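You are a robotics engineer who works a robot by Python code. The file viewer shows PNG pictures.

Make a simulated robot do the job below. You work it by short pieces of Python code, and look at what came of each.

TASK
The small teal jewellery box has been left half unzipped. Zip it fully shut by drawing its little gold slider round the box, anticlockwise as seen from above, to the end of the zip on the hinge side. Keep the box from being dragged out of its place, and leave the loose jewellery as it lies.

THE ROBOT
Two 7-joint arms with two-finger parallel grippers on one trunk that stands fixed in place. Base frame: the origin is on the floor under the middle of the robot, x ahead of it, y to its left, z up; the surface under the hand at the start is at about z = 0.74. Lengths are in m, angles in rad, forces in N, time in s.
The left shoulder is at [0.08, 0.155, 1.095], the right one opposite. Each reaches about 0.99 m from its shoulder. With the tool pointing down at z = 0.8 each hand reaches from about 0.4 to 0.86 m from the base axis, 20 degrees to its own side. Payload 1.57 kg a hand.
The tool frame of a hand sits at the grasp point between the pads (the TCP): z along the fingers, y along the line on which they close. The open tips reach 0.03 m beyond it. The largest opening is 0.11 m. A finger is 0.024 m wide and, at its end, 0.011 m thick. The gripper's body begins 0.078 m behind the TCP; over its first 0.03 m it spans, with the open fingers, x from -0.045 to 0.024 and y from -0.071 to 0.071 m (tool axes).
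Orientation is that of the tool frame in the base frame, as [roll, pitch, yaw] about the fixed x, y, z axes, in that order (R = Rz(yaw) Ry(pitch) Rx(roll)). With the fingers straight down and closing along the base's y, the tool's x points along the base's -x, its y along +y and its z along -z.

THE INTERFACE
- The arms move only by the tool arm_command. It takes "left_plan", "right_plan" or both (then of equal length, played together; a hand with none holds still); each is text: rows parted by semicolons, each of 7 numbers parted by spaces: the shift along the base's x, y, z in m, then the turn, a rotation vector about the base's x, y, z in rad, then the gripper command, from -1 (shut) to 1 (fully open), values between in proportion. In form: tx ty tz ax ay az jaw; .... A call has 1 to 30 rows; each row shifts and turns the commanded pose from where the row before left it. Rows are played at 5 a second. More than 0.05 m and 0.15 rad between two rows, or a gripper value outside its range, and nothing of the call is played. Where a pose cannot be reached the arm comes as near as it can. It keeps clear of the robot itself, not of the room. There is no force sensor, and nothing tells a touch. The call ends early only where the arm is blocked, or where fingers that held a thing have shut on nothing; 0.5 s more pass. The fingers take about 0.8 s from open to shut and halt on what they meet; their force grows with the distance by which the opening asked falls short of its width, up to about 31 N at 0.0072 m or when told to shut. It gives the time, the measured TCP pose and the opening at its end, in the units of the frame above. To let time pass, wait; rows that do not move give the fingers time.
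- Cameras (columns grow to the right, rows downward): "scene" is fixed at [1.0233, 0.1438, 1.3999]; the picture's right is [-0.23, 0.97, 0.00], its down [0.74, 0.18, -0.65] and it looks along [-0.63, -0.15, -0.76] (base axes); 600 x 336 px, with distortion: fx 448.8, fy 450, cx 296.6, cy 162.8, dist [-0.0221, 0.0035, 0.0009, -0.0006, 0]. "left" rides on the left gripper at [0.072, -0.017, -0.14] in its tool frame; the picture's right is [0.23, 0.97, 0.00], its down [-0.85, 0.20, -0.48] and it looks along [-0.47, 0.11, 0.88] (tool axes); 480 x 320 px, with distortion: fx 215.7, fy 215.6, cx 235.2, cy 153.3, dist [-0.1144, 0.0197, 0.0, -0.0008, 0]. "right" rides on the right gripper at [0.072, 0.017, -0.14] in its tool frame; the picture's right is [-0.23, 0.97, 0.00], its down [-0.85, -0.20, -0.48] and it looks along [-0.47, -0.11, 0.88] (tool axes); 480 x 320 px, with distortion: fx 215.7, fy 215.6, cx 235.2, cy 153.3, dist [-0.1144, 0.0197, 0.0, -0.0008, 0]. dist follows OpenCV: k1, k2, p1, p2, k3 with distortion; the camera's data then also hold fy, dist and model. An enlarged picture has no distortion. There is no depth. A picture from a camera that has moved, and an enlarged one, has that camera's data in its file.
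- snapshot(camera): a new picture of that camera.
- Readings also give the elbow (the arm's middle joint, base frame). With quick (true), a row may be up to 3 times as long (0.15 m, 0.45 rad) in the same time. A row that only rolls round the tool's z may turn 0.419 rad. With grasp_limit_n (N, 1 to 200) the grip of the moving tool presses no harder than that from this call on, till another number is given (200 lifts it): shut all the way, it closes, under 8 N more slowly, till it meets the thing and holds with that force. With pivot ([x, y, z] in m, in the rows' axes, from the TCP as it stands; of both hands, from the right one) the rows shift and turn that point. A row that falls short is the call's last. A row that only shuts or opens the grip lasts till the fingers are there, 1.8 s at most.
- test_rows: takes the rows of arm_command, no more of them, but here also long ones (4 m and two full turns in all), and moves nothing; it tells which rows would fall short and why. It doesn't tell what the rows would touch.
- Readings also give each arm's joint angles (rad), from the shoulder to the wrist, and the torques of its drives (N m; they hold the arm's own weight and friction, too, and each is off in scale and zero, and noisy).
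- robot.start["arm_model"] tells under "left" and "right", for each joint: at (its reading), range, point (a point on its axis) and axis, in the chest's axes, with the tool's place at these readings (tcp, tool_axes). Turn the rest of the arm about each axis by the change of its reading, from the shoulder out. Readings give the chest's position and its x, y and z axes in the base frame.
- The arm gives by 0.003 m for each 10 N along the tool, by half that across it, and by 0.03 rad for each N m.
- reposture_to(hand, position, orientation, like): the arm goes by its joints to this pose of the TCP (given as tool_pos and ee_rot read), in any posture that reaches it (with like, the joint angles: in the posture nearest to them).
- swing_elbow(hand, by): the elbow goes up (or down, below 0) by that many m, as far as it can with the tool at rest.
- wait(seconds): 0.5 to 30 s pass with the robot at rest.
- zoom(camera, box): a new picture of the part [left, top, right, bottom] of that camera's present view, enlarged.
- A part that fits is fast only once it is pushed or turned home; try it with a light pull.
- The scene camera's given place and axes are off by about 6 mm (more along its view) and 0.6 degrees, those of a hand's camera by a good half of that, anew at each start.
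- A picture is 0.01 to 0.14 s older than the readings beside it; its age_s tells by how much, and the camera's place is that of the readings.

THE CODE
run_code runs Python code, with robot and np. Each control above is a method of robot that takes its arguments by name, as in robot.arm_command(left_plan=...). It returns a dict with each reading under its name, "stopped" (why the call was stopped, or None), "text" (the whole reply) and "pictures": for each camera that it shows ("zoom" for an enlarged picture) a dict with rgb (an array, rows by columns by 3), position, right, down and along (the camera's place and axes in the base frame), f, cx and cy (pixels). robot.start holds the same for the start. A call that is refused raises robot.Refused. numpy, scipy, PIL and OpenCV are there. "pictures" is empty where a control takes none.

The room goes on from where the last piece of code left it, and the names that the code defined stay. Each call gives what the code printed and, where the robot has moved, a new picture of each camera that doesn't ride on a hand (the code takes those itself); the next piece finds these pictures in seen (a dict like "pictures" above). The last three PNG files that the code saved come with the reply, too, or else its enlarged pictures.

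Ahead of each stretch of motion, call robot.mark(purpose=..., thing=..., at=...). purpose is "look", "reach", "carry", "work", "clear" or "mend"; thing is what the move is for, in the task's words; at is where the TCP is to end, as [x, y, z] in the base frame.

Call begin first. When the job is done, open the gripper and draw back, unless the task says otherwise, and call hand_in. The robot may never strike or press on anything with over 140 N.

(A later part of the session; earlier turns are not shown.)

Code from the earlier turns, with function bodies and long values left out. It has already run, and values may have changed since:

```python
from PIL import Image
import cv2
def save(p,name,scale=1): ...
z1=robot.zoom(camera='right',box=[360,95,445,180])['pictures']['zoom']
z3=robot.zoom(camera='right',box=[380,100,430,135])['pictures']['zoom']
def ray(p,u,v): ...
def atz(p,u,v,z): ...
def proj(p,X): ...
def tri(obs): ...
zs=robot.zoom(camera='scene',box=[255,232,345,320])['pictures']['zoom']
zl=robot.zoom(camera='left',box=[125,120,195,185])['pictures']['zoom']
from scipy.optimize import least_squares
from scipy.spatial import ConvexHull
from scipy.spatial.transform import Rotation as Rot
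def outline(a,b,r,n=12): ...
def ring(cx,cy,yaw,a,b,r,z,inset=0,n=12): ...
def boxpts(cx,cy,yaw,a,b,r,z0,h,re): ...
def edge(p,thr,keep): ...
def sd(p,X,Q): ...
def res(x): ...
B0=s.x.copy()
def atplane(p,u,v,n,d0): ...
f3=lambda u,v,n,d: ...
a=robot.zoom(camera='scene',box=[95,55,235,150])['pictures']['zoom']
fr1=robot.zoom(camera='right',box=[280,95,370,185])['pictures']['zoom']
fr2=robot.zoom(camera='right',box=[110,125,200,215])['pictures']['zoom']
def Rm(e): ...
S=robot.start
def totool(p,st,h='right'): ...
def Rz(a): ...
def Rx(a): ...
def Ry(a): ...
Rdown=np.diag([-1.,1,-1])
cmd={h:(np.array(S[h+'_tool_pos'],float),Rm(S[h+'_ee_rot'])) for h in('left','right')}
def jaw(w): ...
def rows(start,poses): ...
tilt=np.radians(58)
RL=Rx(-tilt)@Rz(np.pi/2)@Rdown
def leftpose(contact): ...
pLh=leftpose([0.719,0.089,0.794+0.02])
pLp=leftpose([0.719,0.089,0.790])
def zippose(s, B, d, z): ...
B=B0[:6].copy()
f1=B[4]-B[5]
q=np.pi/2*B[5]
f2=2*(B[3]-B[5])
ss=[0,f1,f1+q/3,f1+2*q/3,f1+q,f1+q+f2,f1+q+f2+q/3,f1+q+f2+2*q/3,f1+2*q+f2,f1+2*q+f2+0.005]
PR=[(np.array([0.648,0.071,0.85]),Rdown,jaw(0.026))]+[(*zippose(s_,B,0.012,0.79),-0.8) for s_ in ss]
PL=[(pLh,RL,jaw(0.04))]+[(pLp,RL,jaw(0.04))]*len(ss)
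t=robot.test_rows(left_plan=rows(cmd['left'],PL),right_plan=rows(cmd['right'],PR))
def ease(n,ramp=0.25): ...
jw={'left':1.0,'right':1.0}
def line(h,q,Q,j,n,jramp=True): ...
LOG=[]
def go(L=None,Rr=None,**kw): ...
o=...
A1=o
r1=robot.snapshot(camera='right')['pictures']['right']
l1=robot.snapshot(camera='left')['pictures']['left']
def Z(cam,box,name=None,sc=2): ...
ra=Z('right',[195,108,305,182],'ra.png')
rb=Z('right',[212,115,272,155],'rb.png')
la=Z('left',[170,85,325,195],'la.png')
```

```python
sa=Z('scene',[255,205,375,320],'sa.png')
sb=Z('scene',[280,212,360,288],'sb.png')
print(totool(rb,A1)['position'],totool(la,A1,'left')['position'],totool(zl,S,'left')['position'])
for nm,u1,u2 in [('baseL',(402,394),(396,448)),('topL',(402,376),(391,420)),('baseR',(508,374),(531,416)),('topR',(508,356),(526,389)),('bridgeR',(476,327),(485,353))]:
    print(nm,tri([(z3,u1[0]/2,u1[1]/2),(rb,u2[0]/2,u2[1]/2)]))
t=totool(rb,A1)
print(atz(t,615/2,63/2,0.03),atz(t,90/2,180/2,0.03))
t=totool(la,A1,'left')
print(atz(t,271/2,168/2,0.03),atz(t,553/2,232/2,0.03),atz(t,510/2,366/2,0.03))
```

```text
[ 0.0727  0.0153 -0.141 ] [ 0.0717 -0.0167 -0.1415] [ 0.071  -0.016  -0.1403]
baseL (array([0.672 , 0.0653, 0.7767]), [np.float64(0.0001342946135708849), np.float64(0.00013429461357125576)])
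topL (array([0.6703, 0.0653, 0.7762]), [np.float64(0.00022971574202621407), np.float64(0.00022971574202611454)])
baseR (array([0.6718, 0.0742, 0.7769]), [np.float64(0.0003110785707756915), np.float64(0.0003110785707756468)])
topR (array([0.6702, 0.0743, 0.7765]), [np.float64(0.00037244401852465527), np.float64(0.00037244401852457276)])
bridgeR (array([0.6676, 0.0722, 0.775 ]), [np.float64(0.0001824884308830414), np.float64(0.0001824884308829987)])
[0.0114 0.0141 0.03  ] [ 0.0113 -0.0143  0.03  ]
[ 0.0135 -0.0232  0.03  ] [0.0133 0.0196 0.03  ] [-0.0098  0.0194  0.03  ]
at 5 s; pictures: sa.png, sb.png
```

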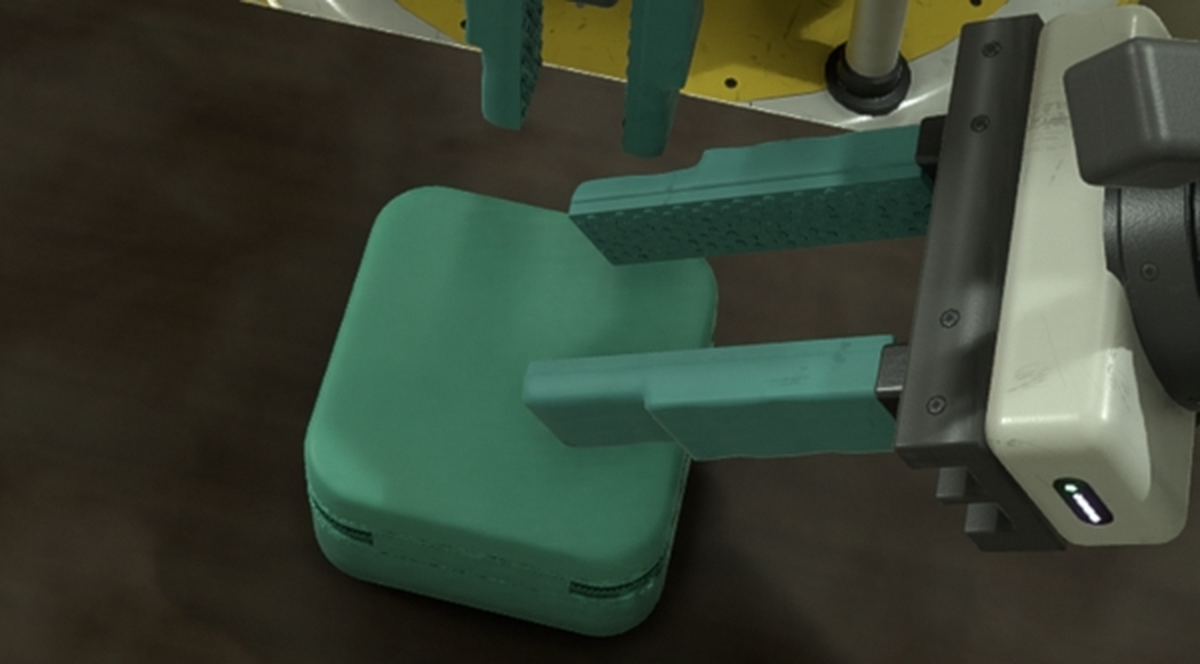

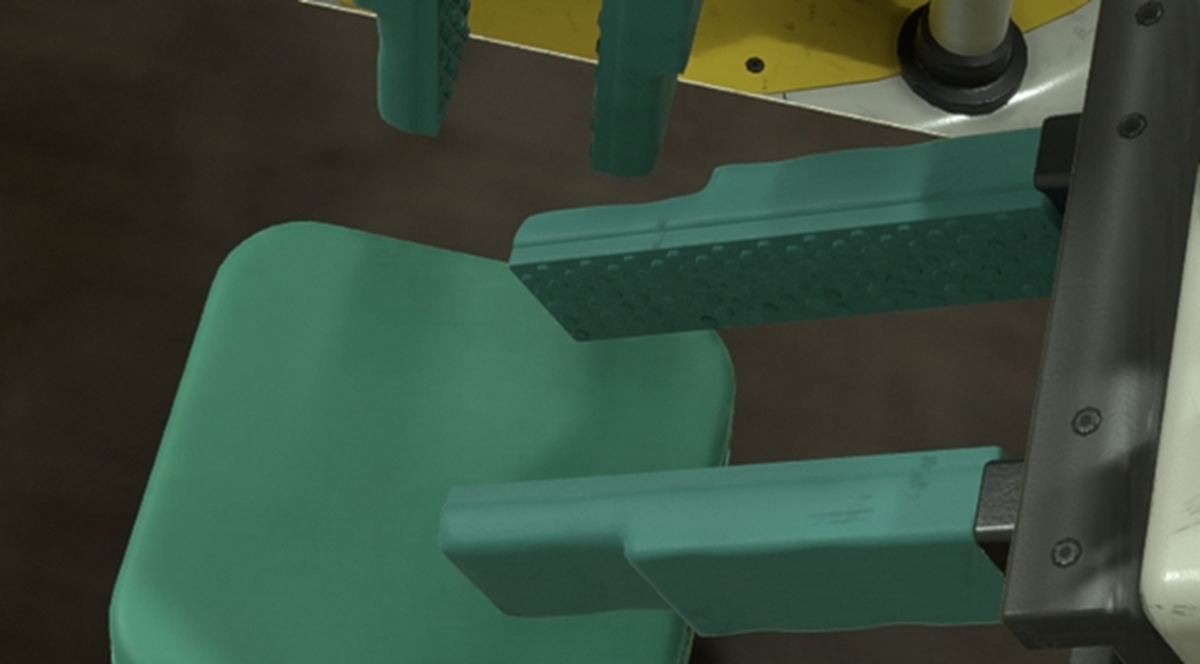

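```python
def Rc(p):
    M=np.c_[p['right'],p['down'],p['along']];U,_,Vt=np.linalg.svd(M);return U@Vt
for h,lst in (('right',[(z1,S),(rb,A1)]),('left',[(zl,S),(la,A1)])):
    for p,st in lst:
        t=totool(p,st,h);print(h,t['position'],t['right'],t['down'],t['along'])
MR={'right':Rc(dict(right=[-0.2265,0.974,0],down=[-0.8555,-0.199,-0.478],along=[-0.4657,-0.1083,0.8783])),
    'left':Rc(dict(right=[0.2265,0.974,0],down=[-0.8555,0.199,-0.478],along=[-0.4657,0.1083,0.8783]))}
MP={'right':np.array([0.072,0.0165,-0.14]),'left':np.array([0.072,-0.0165,-0.14])}
def toolfromcam(p,h):
    R=Rc(p)@MR[h].T;return p['position']-R@MP[h],R
for h,p in(('right',z1),('right',rb),('left',zl),('left',la)): print(h,toolfromcam(p,h)[0])
print(cmd['right'][0],cmd['left'][0])
def corr(p,e):
    R=Rc(p);R2=R@Rot.from_rotvec(e[3:]).as_matrix();q=dict(p);q['position']=p['position']+R@e[:3]
    q['right'],q['down'],q['along']=R2.T;return q
def subedge(p,X,keep,e=np.zeros(6),w=7):
    from scipy.ndimage import map_coordinates
    uv=proj(corr(p,e),X);H=ConvexHull(uv);V=uv[H.vertices];out=[]
    g=p['rgb'][...,1].astype(float);g=cv2.GaussianBlur(g,(0,0),0.7)
    V2=np.vstack([V,V[:1]]);L=np.r_[0,np.cumsum(np.linalg.norm(np.diff(V2,axis=0),axis=1))]
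    for s_ in np.arange(0,L[-1],5):
        i=np.searchsorted(L,s_,side='right')-1;tv=(V2[i+1]-V2[i])/(L[i+1]-L[i]);c=V2[i]+tv*(s_-L[i]);n=np.array([tv[1],-tv[0]])
        if not keep(*(2*c)):continue
        k=np.arange(-w,w+.01,0.25);P=c+k[:,None]*n;v=map_coordinates(g,[P[:,1],P[:,0]],order=3,mode='nearest');d=-np.gradient(v);j=d.argmax()
        if 0<j<len(k)-1: out.append(P[j])
    return np.array(out)
views=[(zs,0,lambda u,v:True),(z1,1,lambda u,v:(u>150 and 100<v<345) or (u>530 and v<600)),(zl,2,lambda u,v:u>570 and 100<v<530),
 (ra,1,lambda u,v:(240<u<355 and v<260) or (425<u<475 and v<260) or (u>630 and v<540)),(la,2,lambda u,v:v<235)]
# fingertip observations: (picture, cam index, hand, picture giving the pose, width, sx, sy, u, v)
FO=[(fr1,1,'right',z1,.11,1,1,300,105),(fr1,1,'right',z1,.11,-1,1,311,278),(fr2,1,'right',z1,.11,1,-1,606,87),(fr2,1,'right',z1,.11,-1,-1,670,245),
 (rb,1,'right',rb,.0264,1,1,615,63),(rb,1,'right',rb,.0264,1,-1,90,180),
 (la,2,'left',la,.04,1,-1,271,168),(la,2,'left',la,.04,1,1,553,232),(la,2,'left',la,.04,-1,1,510,366),
 (sb,0,'left',la,.04,1,1,509,265),(sb,0,'left',la,.04,-1,1,578,342),(sb,0,'left',la,.04,1,-1,449,488),
 (sb,0,'right',rb,.0264,-1,-1,437,136),(sb,0,'right',rb,.0264,-1,1,592,172),(a,0,'right',z1,.11,-1,-1,417,523),(a,0,'right',z1,.11,1,-1,463,456),(a,0,'right',z1,.11,-1,1,875,610),
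 (la,2,'right',rb,.0264,-1,-1,719,257)]
PO=[((402,394),(396,448)),((402,376),(391,420)),((508,374),(531,416)),((508,356),(526,389)),((476,327),(485,353))]
x=np.r_[B0[:9],0.0117,0.0008,0.03,np.zeros(18),0.004];x[5]=0.019
def boxpts2(x):
    cx,cy,yaw,a_,b_,r_,z0,h,re=x[:9];rb_=x[30];L=[]
    for t in np.linspace(0,np.pi/2,6):
        L.append(ring(cx,cy,yaw,a_,b_,r_,z0+h-re+re*np.sin(t),re*(1-np.cos(t))))
        L.append(ring(cx,cy,yaw,a_,b_,r_,z0+rb_-rb_*np.sin(t),rb_*(1-np.cos(t))))
    return np.vstack(L)
ce=lambda x,i:x[12+6*i:18+6*i]
def resid(x,verbose=False):
    X=boxpts2(x);R=[]
    for (p,i,k),Q in zip(views,QQ):
        r_=sd(corr(p,ce(x,i)),X,Q)-0.5;R.append(r_*0.5)
        if verbose:print('sil',len(Q),r_.mean().round(2),r_.std().round(2))
    for p,i,h,pp,w,sx,sy,u,v in FO:
        t,Rt=toolfromcam(pp,h);P=t+Rt@np.array([sx*x[9],sy*(w/2+x[10]),x[11]])
        r_=(proj(corr(p,ce(x,i)),P)[0]-[u/2-.25,v/2-.25])/p['f']*np.linalg.norm(P-p['position']);R.append(r_/0.0004)
        if verbose:print('tip',i,h,(r_*1000).round(2))
    for u1,u2 in PO:
        P,e=tri([(corr(z3,ce(x,1)),u1[0]/2,u1[1]/2),(corr(rb,ce(x,1)),u2[0]/2,u2[1]/2)]);R.append([e[0]/0.0003])
        if verbose:print('pt',P,round(e[0],5))
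    for i in range(3):
        k=1 if i==0 else 0.55;R.append(ce(x,i)/(k*np.array([.004,.004,.006,.007,.007,.007])))
    R.append([(x[9]-0.012)/0.0005,(x[10]-0.0008)/0.0005,(x[11]-0.03)/0.0005,(x[6]-0.74)/0.005,(x[30]-0.004)/0.002])
    return np.concatenate(R)
x[15:17]=[-0.0015,0.0066];x[15:17]*=-1
for it in range(3):
    QQ=[subedge(p,boxpts2(x),k,ce(x,i),w=[14,6,4][it]) for p,i,k in views]
    s=least_squares(resid,x,x_scale=0.005,loss='soft_l1');x=s.x;print(s.cost,x[:12],x[30])
resid(x,True);print(x[12:30].reshape(3,6));XB=x.copy()
print('sd',np.sqrt(np.diag(np.linalg.inv(s.jac.T@s.jac)))[:12])
```

```text
right [ 0.0714  0.016  -0.1391] [-0.2259  0.9741 -0.0008] [-0.8552 -0.1988 -0.4785] [-0.4663 -0.1075  0.878 ]
right [ 0.0727  0.0153 -0.141 ] [-0.2271  0.9738  0.0001] [-0.8561 -0.1998 -0.4766] [-0.464  -0.1083  0.8792]
left [ 0.071  -0.016  -0.1403] [0.2263 0.974  0.0012] [-0.8542  0.1991 -0.4803] [-0.4681  0.1077  0.8771]
left [ 0.0717 -0.0167 -0.1415] [ 0.2277  0.9737 -0.0001] [-0.8551  0.1999 -0.4782] [-0.4656  0.109   0.8782]
right [ 0.59   -0.1705  0.9208]
right [0.6497 0.0691 0.8365]
left [0.5463 0.2066 1.0173]
left [0.7177 0.1101 0.8347]
[0.652 0.071 0.835] [0.719  0.1083 0.8347]
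37.98463068948439 [0.7195 0.0685 0.0044 0.0472 0.0473 0.0173 0.7386 0.0519 0.0064 0.0114 0.0008 0.032 ] 0.0038303024441296535
33.676483603947574 [0.7195 0.0685 0.0046 0.0472 0.0473 0.0172 0.7386 0.0517 0.0062 0.0114 0.0008 0.032 ] 0.0037473205021208464
32.12111695922385 [0.7196 0.0685 0.0044 0.0472 0.0473 0.0173 0.7386 0.0518 0.0063 0.0114 0.0008 0.032 ] 0.0037258776542246734
sil 186 -0.06 0.2
sil 126 -0.05 0.45
sil 49 0.05 0.43
sil 67 0.06 0.44
sil 69 0.09 0.37
tip 1 right [-0.36  0.03]
tip 1 right [0.19 0.1 ]
tip 1 right [-0.05 -0.56]
tip 1 right [-0.19 -1.32]
tip 1 right [-0.21 -0.21]
tip 1 right [-0.14 -0.34]
tip 2 left [-0.29 -0.02]
tip 2 left [-0.37 -0.25]
tip 2 left [-0.09  0.22]
tip 0 left [0.35 0.29]
tip 0 left [ 0.1 -0.2]
tip 0 left [0.31 0.21]
tip 0 right [-0.35 -0.52]
tip 0 right [-0.4  -0.88]
tip 0 right [0.08 0.14]
tip 0 right [ 0.1  -0.18]
tip 0 right [0.1  0.46]
tip 2 right [ 0.06 -0.21]
pt [0.673  0.0636 0.7712] 5e-05
pt [0.6712 0.0637 0.7707] 5e-05
pt [0.6729 0.0727 0.7712] 0.00013
pt [0.6712 0.0727 0.7707] 0.0002
pt [0.6685 0.0706 0.7693] 2e-05
[[-0.001   0.0001  0.0029 -0.0029 -0.012  -0.0092]
 [ 0.0002 -0.0019  0.0028 -0.0033 -0.0072 -0.0026]
 [ 0.0024  0.0039  0.0063  0.0135 -0.005   0.0007]]
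sd [0.0002 0.0002 0.0027 0.0002 0.0001 0.0004 0.0014 0.0016 0.0017 0.0001 0.0001 0.0003]
at 5 s; pictures: none, as the robot has not moved
```

```python
sn=robot.snapshot(camera='right');print({k:v for k,v in sn.items() if k!='pictures'},sn['pictures']['right']['position'],rb['position'],r1['position'])
print({k:v['position'] for k,v in A1['pictures'].items()})
posekeys=[(z1,'right',S),(rb,'right',A1),(zl,'left',S),(la,'left',A1)]
def pidx(p):
    for i,(pp,h,st) in enumerate(posekeys):
        if np.linalg.norm(pp['position']-p['position'])<0.003:return i
    return None
def shift(p,x):
    i=pidx(p)
    if i is None:return p
    d=x[31+6*i:37+6*i];q=dict(p);q['position']=p['position']+d[:3];R=Rot.from_rotvec(d[3:]).as_matrix()
    for k in('right','down','along'):q[k]=R@p[k]
    return q
def cam(p,i,x): return corr(shift(p,x),ce(x,i))
def resid2(x,verbose=False):
    X=boxpts2(x);R=[]
    for (p,i,k),Q in zip(views,QQ):
        r_=sd(cam(p,i,x),X,Q)-0.5;R.append(r_*0.7)
        if verbose:print('sil',len(Q),r_.mean().round(2),r_.std().round(2))
    for p,i,h,pp,w,sx,sy,u,v in FO:
        t,Rt=toolfromcam(shift(pp,x),h);P=t+Rt@np.array([sx*x[9],sy*(w/2+x[10]),x[11]])
        r_=(proj(cam(p,i,x),P)[0]-[u/2-.25,v/2-.25])/p['f']*np.linalg.norm(P-p['position']);R.append(r_/0.0003)
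        if verbose:print('tip',i,h,(r_*1000).round(2))
    for u1,u2 in PO:
        P,e=tri([(cam(z3,1,x),u1[0]/2,u1[1]/2),(cam(rb,1,x),u2[0]/2,u2[1]/2)]);R.append([e[0]/0.0003])
        if verbose:print('pt',P,round(e[0],5))
    for i in range(3):
        k=1 if i==0 else 0.55;R.append(ce(x,i)/(k*np.array([.004,.004,.006,.007,.007,.007])))
    for i,(pp,h,st) in enumerate(posekeys):
        R.append(x[31+6*i:37+6*i]/np.r_[[0.0006]*3,[0.0012]*3]);t,Rt=toolfromcam(shift(pp,x),h)
        R.append((t-st[h+'_tool_pos'])/0.0006);R.append(Rot.from_matrix(Rt@Rm(st[h+'_ee_rot']).T).as_rotvec()/0.0012)
        if verbose:print('tool',h,t)
    R.append([(x[9]-0.012)/0.0005,(x[10]-0.0008)/0.0005,(x[11]-0.03)/0.001,(x[6]-0.74)/0.004,(x[30]-0.004)/0.002])
    return np.concatenate(R)
x=np.r_[XB,np.zeros(24)]
s=least_squares(resid2,x,x_scale=0.005);x=s.x;print(s.cost,x[:12],x[30]);resid2(x,True);print(x[12:30].reshape(3,6));XC=x.copy()
C=np.linalg.inv(s.jac.T@s.jac);print('sd',np.sqrt(np.diag(C))[:12],'top',x[6]+x[7],np.sqrt(C[6,6]+C[7,7]+2*C[6,7]))
```

```text
{'stopped': None, 'text': 'taken', 'taken': ''} [0.5784 0.0859 0.9768] [0.5784 0.0859 0.9768] [0.5784 0.0859 0.9768]
{}
37.38733937595103 [0.7199 0.0692 0.0003 0.0473 0.0475 0.0173 0.7389 0.0517 0.0055 0.0115 0.0008 0.0307] 0.0040954514487523234
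sil 186 0.01 0.21
sil 126 0.0 0.4
sil 49 -0.0 0.26
sil 67 0.01 0.38
sil 69 -0.07 0.2
tip 1 right [-0.2   0.01]
tip 1 right [0.47 0.26]
tip 1 right [-0.02  0.05]
tip 1 right [-0.02 -0.52]
tip 1 right [-0.06 -0.01]
tip 1 right [-0.07  0.02]
tip 2 left [0.07 0.19]
tip 2 left [-0.11 -0.09]
tip 2 left [0.1  0.35]
tip 0 left [0.   0.18]
tip 0 left [-0.26 -0.28]
tip 0 left [ 0.12 -0.03]
tip 0 right [-0.1   0.01]
tip 0 right [-0.14 -0.42]
tip 0 right [0.03 0.08]
tip 0 right [ 0.03 -0.3 ]
tip 0 right [-0.04  0.23]
tip 2 right [-0.45 -0.04]
pt [0.6734 0.0646 0.7715] 0.0001
pt [0.6717 0.0647 0.771 ] 0.0
pt [0.6734 0.0737 0.7716] 8e-05
pt [0.6717 0.0738 0.7711] 0.00015
pt [0.669  0.0716 0.7697] 3e-05
tool right [ 0.5894 -0.1705  0.921 ]
tool right [0.6504 0.0703 0.8362]
tool left [0.5453 0.2062 1.0169]
tool left [0.7179 0.1093 0.8345]
[[-0.0025  0.0001 -0.001  -0.0017 -0.0087 -0.0077]
 [-0.0002 -0.0009  0.0019  0.0008 -0.0062  0.0023]
 [ 0.0012  0.0031  0.0042  0.0061  0.      0.0015]]
sd [0.0003 0.0003 0.0021 0.0001 0.0001 0.0003 0.0013 0.0014 0.0012 0.0001 0.0001 0.0005] top 0.7905386999071919 0.0009566377292933143
at 5 s; pictures: none, as the robot has not moved
```

```python
for nm,u1,u2 in [('tab far L',(262,283),(402,266)),('tab far R',(322,264),(488,244)),('stone',(321,286),(457,264))]:
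    print(nm,tri([(cam(z3,1,XC),u1[0]/2,u1[1]/2),(cam(rb,1,XC),u2[0]/2,u2[1]/2)])[0])
robot.mark(purpose='reach',thing='jewellery box lid (held down by left hand) and its gold slider (right hand)',at=[0.660,0.0695,0.783])
Lp=line('left',cmd['left'][0]+[0.001,0,-0.021],RL,jaw(0.04),6);Lp+=[Lp[-1]]*2
o=go(Lp,line('right',[0.6595,0.0695,0.783],Rdown,jaw(0.02),8));A2=o
rc=Z('right',[212,120,272,160],'rc.png')
lb=Z('left',[170,85,325,195],'lb.png')
sc2=Z('scene',[255,215,375,320],'sc.png')
print(toolfromcam(rc,'right')[0],toolfromcam(lb,'left')[0])
```

```text
tab far L [0.6698 0.0659 0.7499]
tab far R [0.6698 0.0722 0.7489]
stone [0.6699 0.0699 0.7522]
stopped None t 6.5
left [0.719  0.108  0.8158] err [-0.001  -0.0003  0.0021] rot [-0.0047 -0.0014 -0.    ] w 0.0401
   q [0.278, 1.234, 0.002, 1.103, 0.871, 1.255, 0.81] tau [-4.11, -25.28, 1.16, -5.4, 0.12, -0.04, -0.04]
right [0.6585 0.07   0.7837] err [-0.001   0.0005  0.0007] rot [-0.0016  0.001  -0.0006] w 0.0202
   q [-0.436, 1.096, -0.141, 1.377, -0.038, 0.73, 0.398] tau [-3.49, -24.59, -0.08, -6.05, 0.11, -0.17, -0.02]
[0.6584 0.0678 0.7833] [0.7207 0.1077 0.8155]
at 7 s; pictures: scene, rc.png, lb.png, sc.png
```

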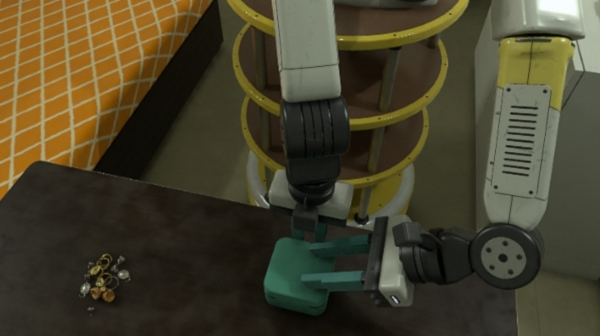

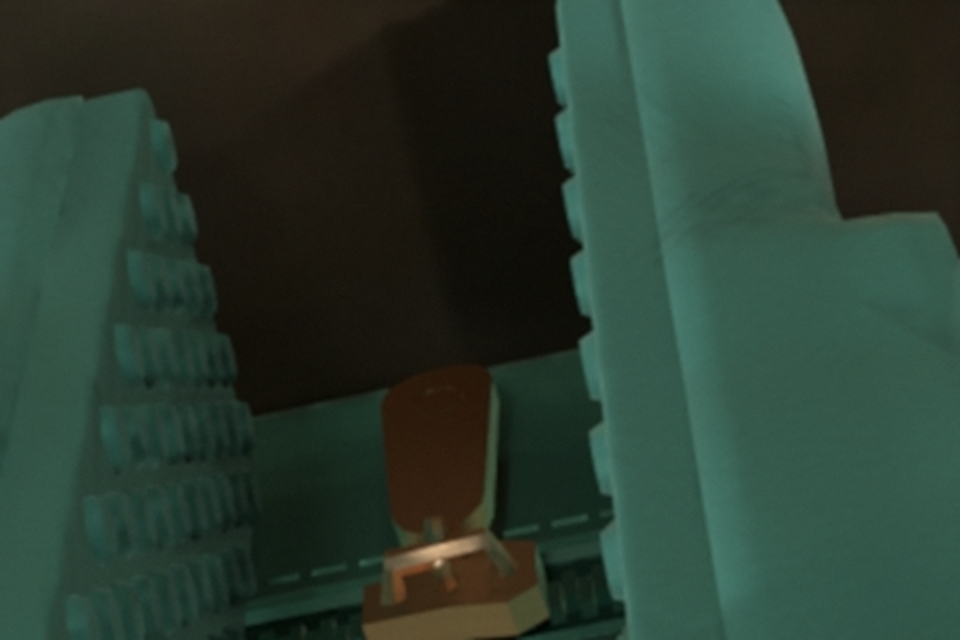

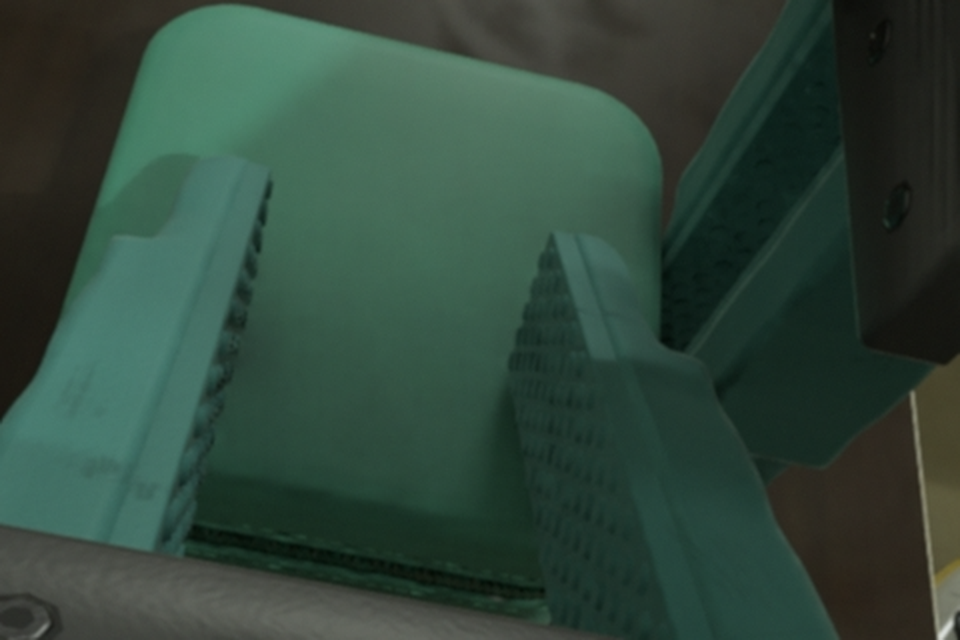

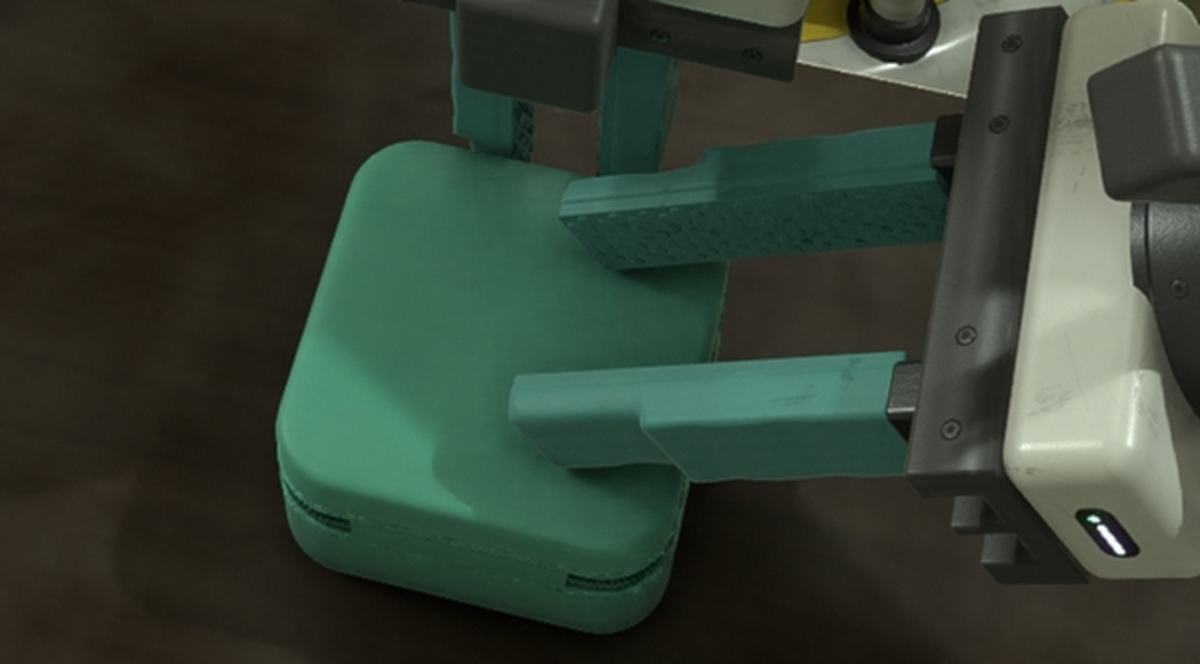

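```python
rd=Z('right',[208,135,278,182],'rd.png')
def fk(h,st):
    m=S['arm_model'][h];qq=np.array(st[h+'_joint angles'])-m['at'];R=np.eye(3);t=np.zeros(3);P=[];A=[]
    for p_,a_,d in zip(m['point'],m['axis'],qq):
        p_=np.array(p_);a_=np.array(a_);P.append(R@p_+t);A.append(R@a_)
        Rj=Rot.from_rotvec(a_*d).as_matrix();t=R@(p_-Rj@p_)+t;R=R@Rj
    return R@np.array(m['tcp'])+t,R@np.array(m['tool_axes']).T,np.array(P),np.array(A)
def force(h,st,ref,tip):
    tcp,R,P,A=fk(h,st);c=tcp+R@np.array(tip);J=np.cross(A,c-P)
    d=np.array(st[h+'_joint torques'])-np.array(ref[h+'_joint torques']);w=1/np.array([1,1,1,1,.15,.15,.1])
    return np.linalg.lstsq(J*w[:,None],d*w,rcond=None)[0]
print('left pushes with',force('left',A2,A1,[-0.012,0,0.03]))
# slider in the right tool frame
def intool(p,h,i):
    t,R=toolfromcam(p,h);q=corr(p,ce(XC,i));q['position']=R.T@(q['position']-t)
    for k in('right','down','along'):q[k]=R.T@q[k]
    return q
t=intool(rc,'right',1)
print('bridgeR',atz(t,486/2,535/2,0.7835-0.7697),'tab far L',atz(t,383/2,398/2,0.7835-0.7499),'R',atz(t,490/2,372/2,0.7835-0.7493),'tip',atz(t,146/2,88/2,0.0307))
t=intool(rd,'right',1);im=cv2.resize(rd['rgb'],None,fx=2,fy=2,interpolation=cv2.INTER_CUBIC);im=np.clip(im*1.7,0,255).astype(np.uint8)
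for zz in (0.03,0.02,0.0145,0.01,0.0):
    for sy in(-1,1):
        u,v=proj(t,[-0.0115,sy*0.0109,zz])[0]*2;cv2.circle(im,(int(u),int(v)),3,(255,0,0),-1)
Image.fromarray(im).save('rd.png')
```

```text
left pushes with [ 0.0833 -0.5176 -4.8461]
bridgeR [-0.0096  0.0022  0.0138] tab far L [-0.0104 -0.0033  0.0336] R [-0.0105  0.0028  0.0342] tip [ 0.0114 -0.0109  0.0307]
at 7 s; pictures: rd.png
```

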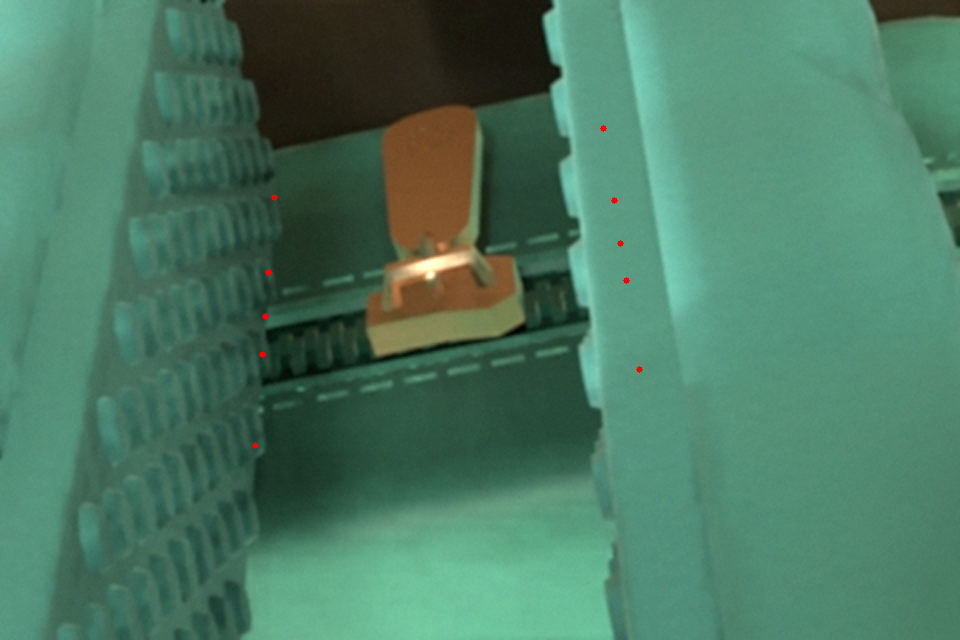

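```python
robot.mark(purpose='reach',thing='gold slider, with the box held down by the left hand',at=[0.6615,0.0693,0.783])
o=go(line('left',cmd['left'][0]+[0,0,-0.005],RL,jaw(0.04),2),line('right',[0.6618,0.0693,0.783],Rdown,jaw(0.02),2));A3=o
print('left',force('left',A3,A1,[-0.012,0,0.03]),'right',force('right',A3,A2,[-0.012,0,0.015]))
re_=Z('right',[208,135,278,182],'re.png')
print(toolfromcam(re_,'right')[0])
```

```text
stopped None t 7.4
left [0.7194 0.1082 0.8154] err [-0.0006 -0.0001  0.0067] rot [-0.0127 -0.0034 -0.0006] w 0.0401
   q [0.281, 1.243, 0.003, 1.093, 0.873, 1.264, 0.808] tau [-2.21, -18.64, -0.65, -3.26, -1.52, -1.63, 0.0]
right [0.6604 0.0704 0.7842] err [-0.0014  0.0011  0.0012] rot [-0.0016 -0.001  -0.0006] w 0.0202
   q [-0.435, 1.098, -0.14, 1.37, -0.038, 0.733, 0.398] tau [-3.46, -23.96, 0.13, -6.64, 0.15, -0.11, -0.05]
left [ -0.004   -0.6207 -15.271 ] right [-0.1961  0.175  -0.4423]
[0.6604 0.0682 0.7844]
at 7 s; pictures: scene, re.png
```

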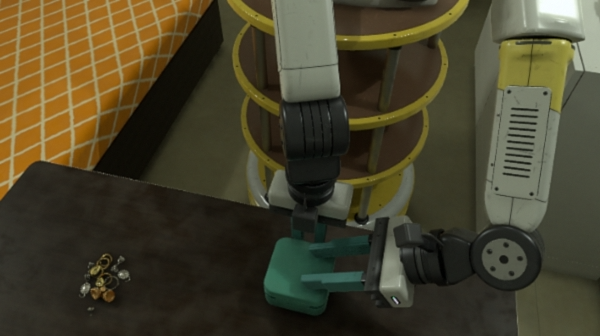

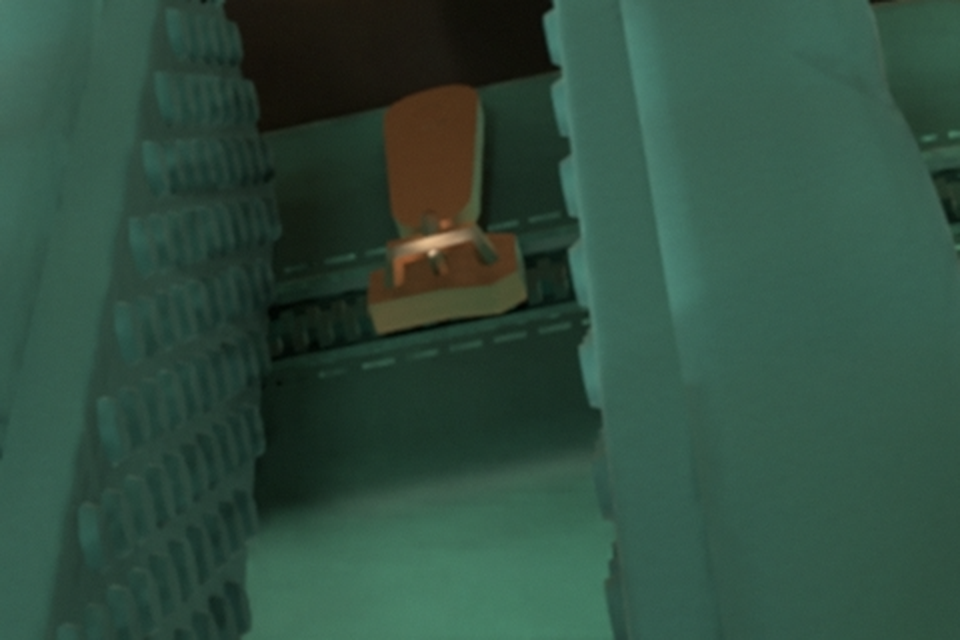

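```python
p_=np.array([0.6628,0.0693,0.783])
o=go(None,[(p_,Rdown,jaw(0.02)),(p_,Rdown,-1)],grasp_limit_n=15);A4=o
print('left',force('left',A4,A1,[-0.012,0,0.03]),'right',force('right',A4,A2,[-0.012,0,0.015]))
rf=Z('right',[208,135,278,182],'rf.png')
print(toolfromcam(rf,'right')[0])
```

```text
stopped None t 8.9
left [0.7199 0.1077 0.8155] err [-0.0001 -0.0006  0.0068] rot [-0.0167 -0.0039  0.0013] w 0.04
   q [0.281, 1.244, 0.005, 1.089, 0.873, 1.265, 0.81] tau [-2.01, -19.9, -1.86, -2.67, -1.57, -1.73, -0.03]
right [0.6622 0.0692 0.784 ] err [-0.0006 -0.0001  0.001 ] rot [-0.0036  0.004   0.0006] w 0.0083
   q [-0.435, 1.103, -0.14, 1.361, -0.04, 0.738, 0.394] tau [-3.22, -24.88, -0.79, -7.25, -0.19, 0.0, -0.02]
left [  0.1163   0.7388 -14.7695] right [ 0.0125 -1.5503  1.4327]
[0.6611 0.0687 0.7845]
at 9 s; pictures: scene, rf.png
```

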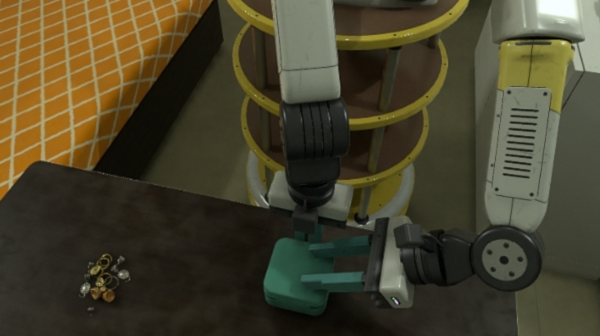

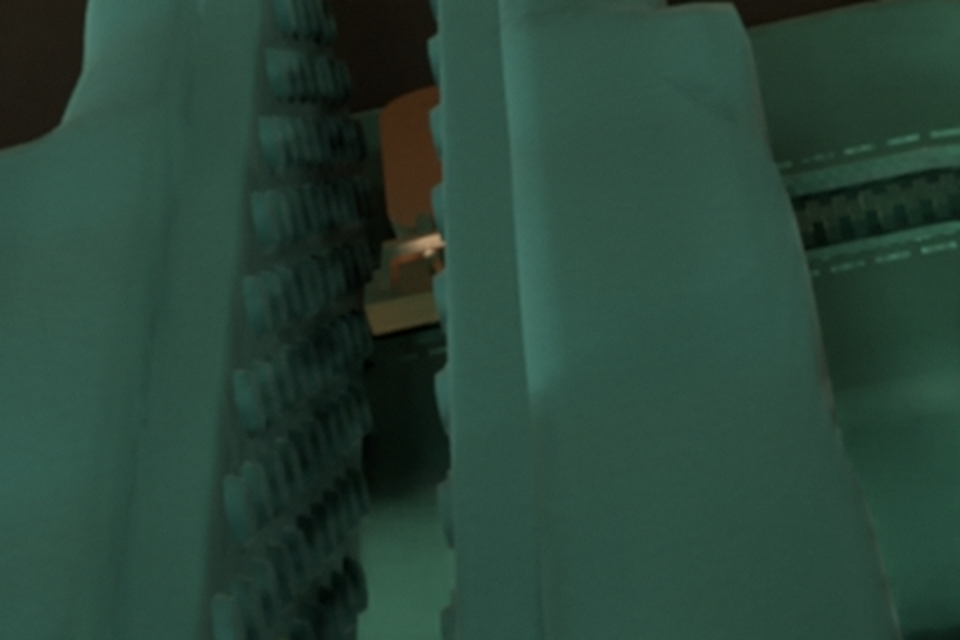

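```python
B=np.array([0.7207,0.0692,0.0,0.0474,0.0474,0.0175]);D=0.0105;ZZ=0.783
f1=B[4]-B[5];q=np.pi/2*B[5];f2=2*(B[3]-B[5])
def check(o,tag):
    print('left',force('left',o,A1,[-0.012,0,0.03]),'right',force('right',o,A2,[-0.012,0,0.015]))
    p=Z('right',[208,135,278,182],'r_'+tag+'.png');print(toolfromcam(p,'right')[0])
    l_=Z('left',[160,70,335,195],'l_'+tag+'.png')
    s_=Z('scene',[255,232,345,320],'s_'+tag+'.png')
    return p,l_,s_
robot.mark(purpose='work',thing='gold slider of the zip',at=list(zippose(f1-0.003,B,D,ZZ)[0]))
o=go(None,[(*zippose(u*(f1-0.003),B,D,ZZ),-1) for u in ease(7)]);A5=o
P5=check(o,'5')
```

```text
stopped None t 10.6
left [0.7199 0.1078 0.8155] err [-0.0001 -0.0005  0.0068] rot [-0.0137 -0.0034  0.0004] w 0.0398
   q [0.281, 1.244, 0.005, 1.089, 0.873, 1.265, 0.81] tau [-2.2, -19.82, -1.4, -3.36, -1.56, -1.73, -0.06]
right [0.6623 0.0423 0.7839] err [-0.0005 -0.      0.0009] rot [-0.0036  0.002   0.0026] w 0.0082
   q [-0.394, 1.079, -0.14, 1.405, -0.047, 0.714, 0.358] tau [-3.52, -23.74, 0.04, -6.37, 0.09, 0.26, 0.1]
left [  0.2424   0.545  -14.7709] right [-1.436  -0.6091  0.1622]
[0.6633 0.0417 0.784 ]
at 11 s; pictures: scene, r_5.png, l_5.png, s_5.png
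```

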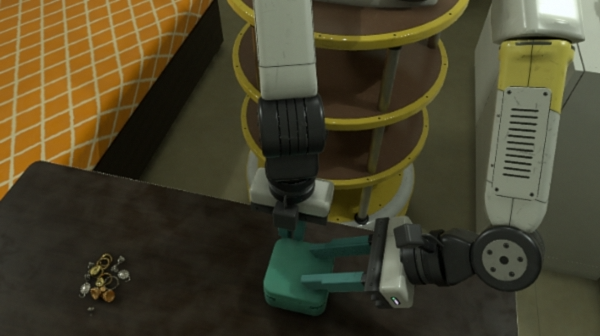

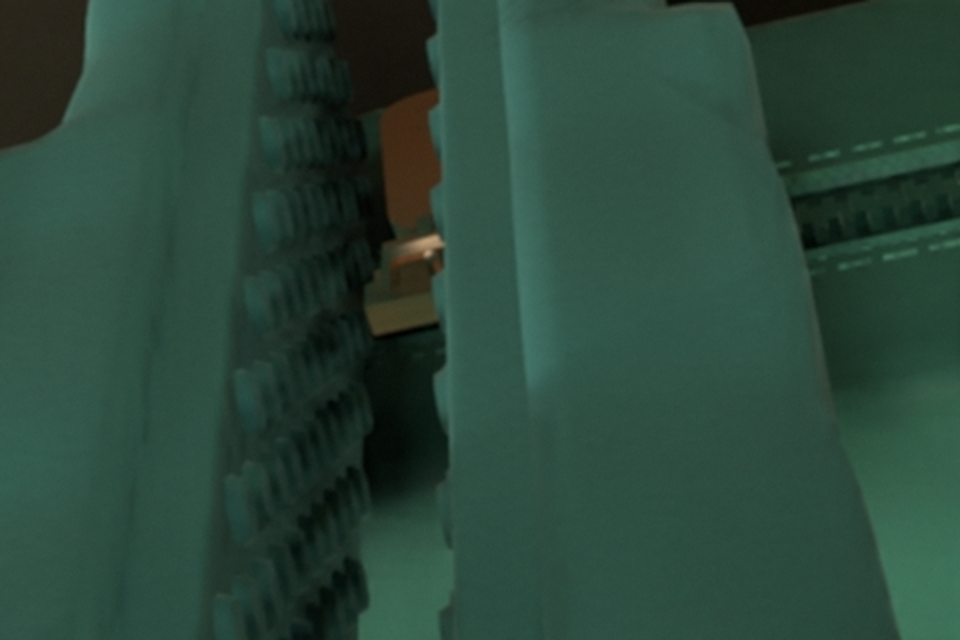

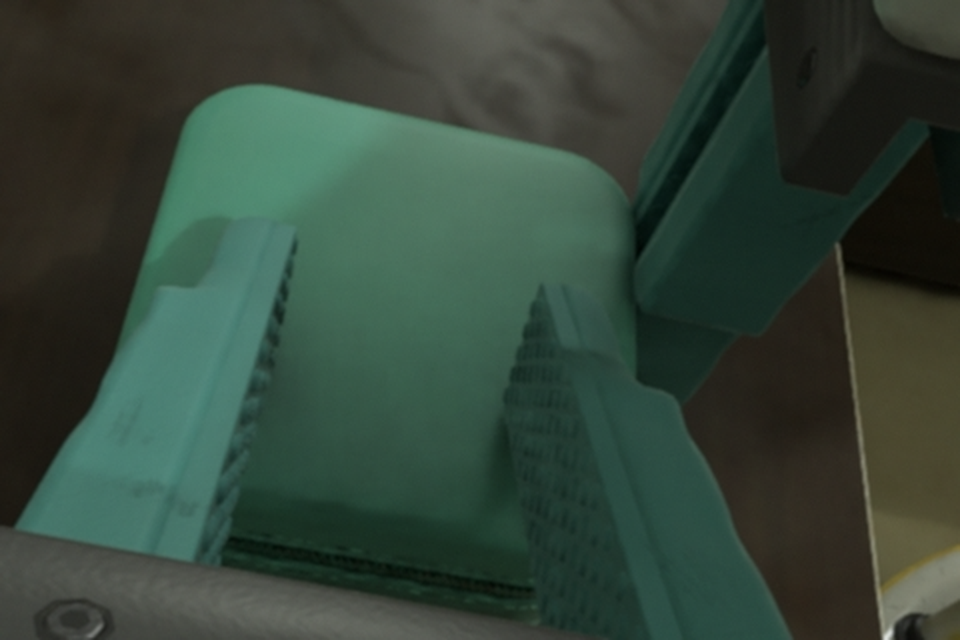

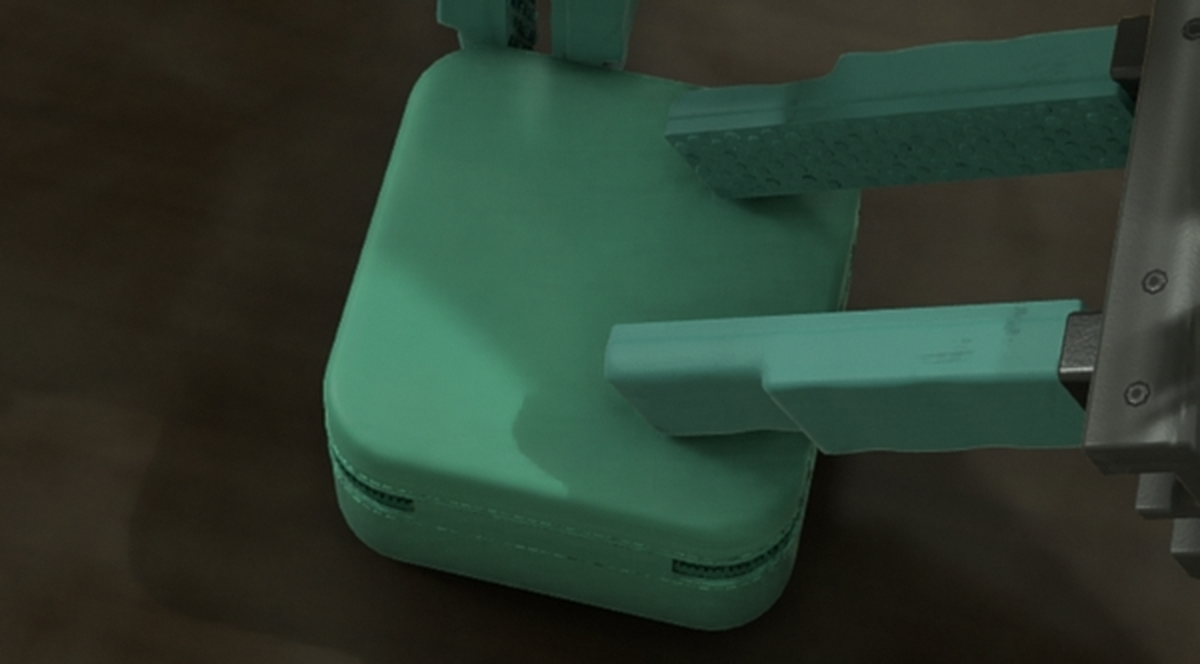

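```python
B[0]=0.7214;D=0.0112
def spath(s0,s1,vs=0.006,va=0.125):
    g=np.linspace(s0,s1,2000);cor=((g>f1)&(g<f1+q))|((g>f1+q+f2)&(g<f1+2*q+f2))
    v=np.where(cor,va*B[5],vs);v[0]=v[-1]=0.0012;ds=g[1]-g[0];acc=0.0015
    for i in range(1,len(g)):v[i]=min(v[i],np.sqrt(v[i-1]**2+2*acc*ds))
    for i in range(len(g)-2,-1,-1):v[i]=min(v[i],np.sqrt(v[i+1]**2+2*acc*ds))
    T=np.r_[0,np.cumsum(ds/v[1:])];n=int(np.ceil(T[-1]));return np.interp(np.arange(1,n+1)/n*T[-1],T,g)
s1=f1+q+f2-0.012
sl=spath(f1-0.003,s1);print(len(sl))
PR=[(*zippose(s_,B,D,ZZ),-1) for s_ in sl]
print(robot.test_rows(right_plan=rows(cmd['right'],PR))['text'])
robot.mark(purpose='work',thing='gold slider of the zip',at=list(PR[-1][0]))
o=go(None,PR);A6=o
P6=check(o,'6')
```

```text
25
every row is in reach
stopped None t 16.0
left [0.72   0.1076 0.8155] err [ 0.     -0.0007  0.0068] rot [-0.0137 -0.0034  0.0004] w 0.0399
   q [0.281, 1.244, 0.005, 1.091, 0.873, 1.264, 0.808] tau [-2.1, -19.4, -1.97, -2.63, -1.52, -1.67, -0.05]
right [0.7391 0.0117 0.7825] err [-0.0002  0.0011 -0.0005] rot [ 0.001  -0.0036  0.0038] w 0.0074
   q [-0.113, 1.225, 0.244, 1.054, -0.48, 0.956, -1.077] tau [-4.39, -24.69, 2.36, -6.38, 0.1, -0.41, 0.03]
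left [  0.0362   0.2917 -14.8565] right [0.6412 0.9696 0.4094]
[0.7377 0.0103 0.7832]
at 16 s; pictures: scene, r_6.png, l_6.png, s_6.png
```

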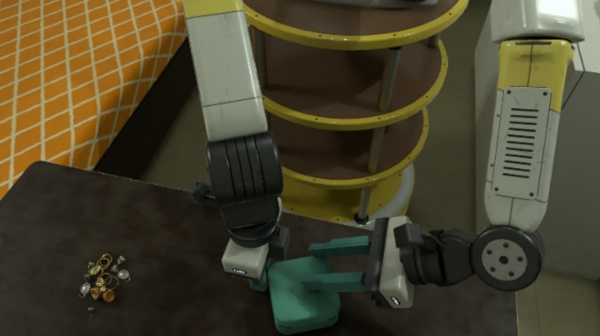

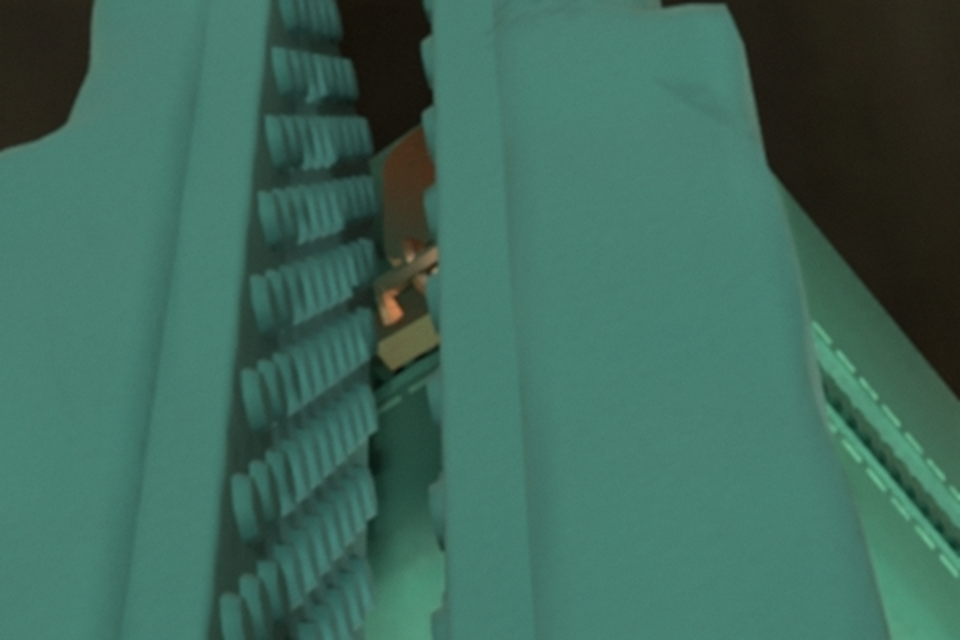

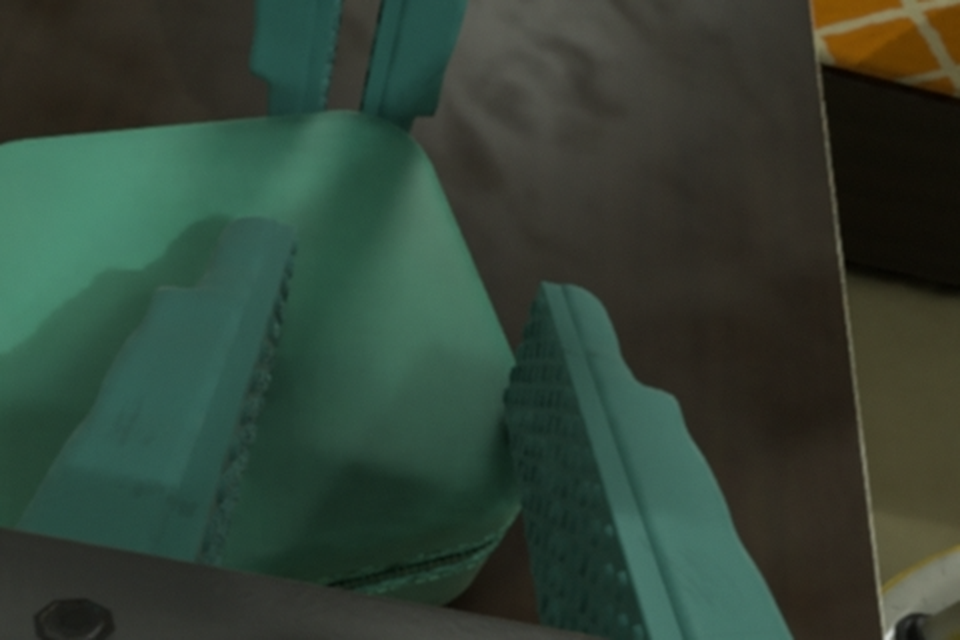

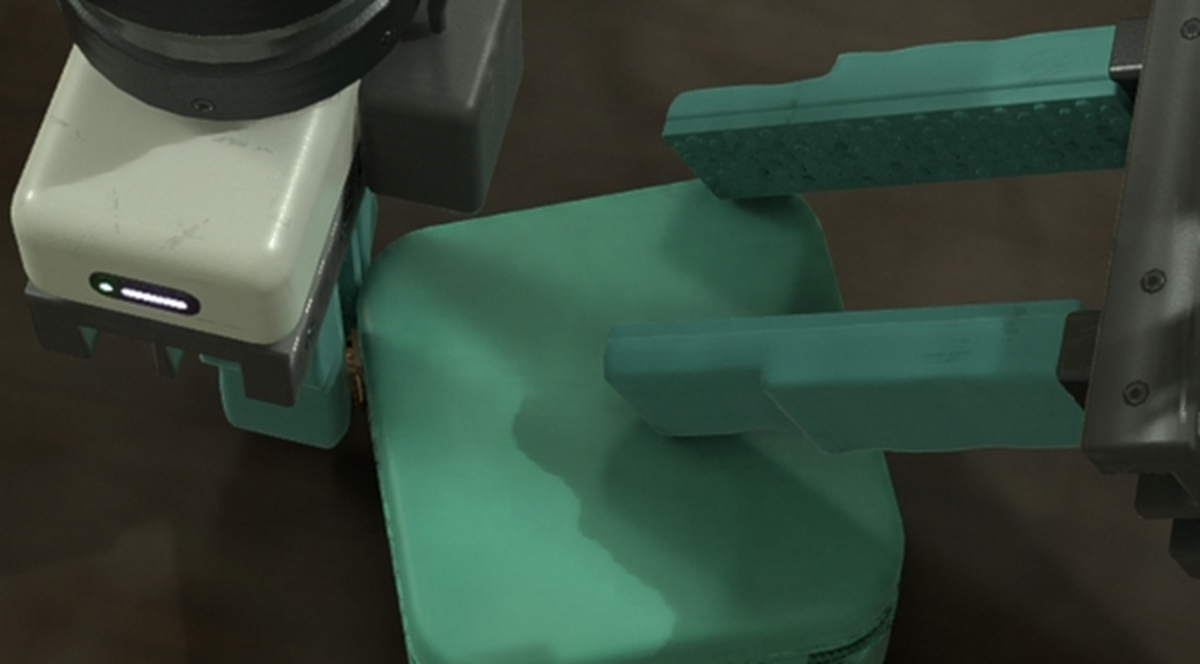

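```python
s6=Z('scene',[245,245,355,336],'s6.png')
l6=Z('left',[110,75,330,210],'l6.png')
r6=Z('right',[150,110,350,230],'r6.png')
print(A6['text'])
```

```text
clock: 16.0
left_tool_pos: [0.72, 0.1076, 0.8155]
left_ee_rot: [-3.135, -1.026, -1.576]
left_gripper_width: 0.0399
left_joint angles: [0.281, 1.244, 0.005, 1.091, 0.873, 1.264, 0.808]
left_joint torques: [-2.1, -19.4, -1.97, -2.63, -1.52, -1.67, -0.05]
left_elbow: [0.4509, 0.2735, 1.1654]
right_tool_pos: [0.7391, 0.0117, 0.7825]
right_ee_rot: [-3.138, 0.001, -1.567]
right_gripper_width: 0.0074
right_joint angles: [-0.113, 1.225, 0.244, 1.054, -0.48, 0.956, -1.077]
right_joint torques: [-4.39, -24.69, 2.36, -6.38, 0.1, -0.41, 0.03]
right_elbow: [0.4579, -0.1216, 1.2038]
right joints allow a turn about the tool's z of: [4.712, -2.094]
chest position: [0.085, 0.0009, 1.0948]
chest axes: [[1.0, 0.0, -0.0036], [0.0, 1.0, -0.0006], [0.0036, 0.0006, 1.0]]
at 16 s; pictures: s6.png, l6.png, r6.png
```

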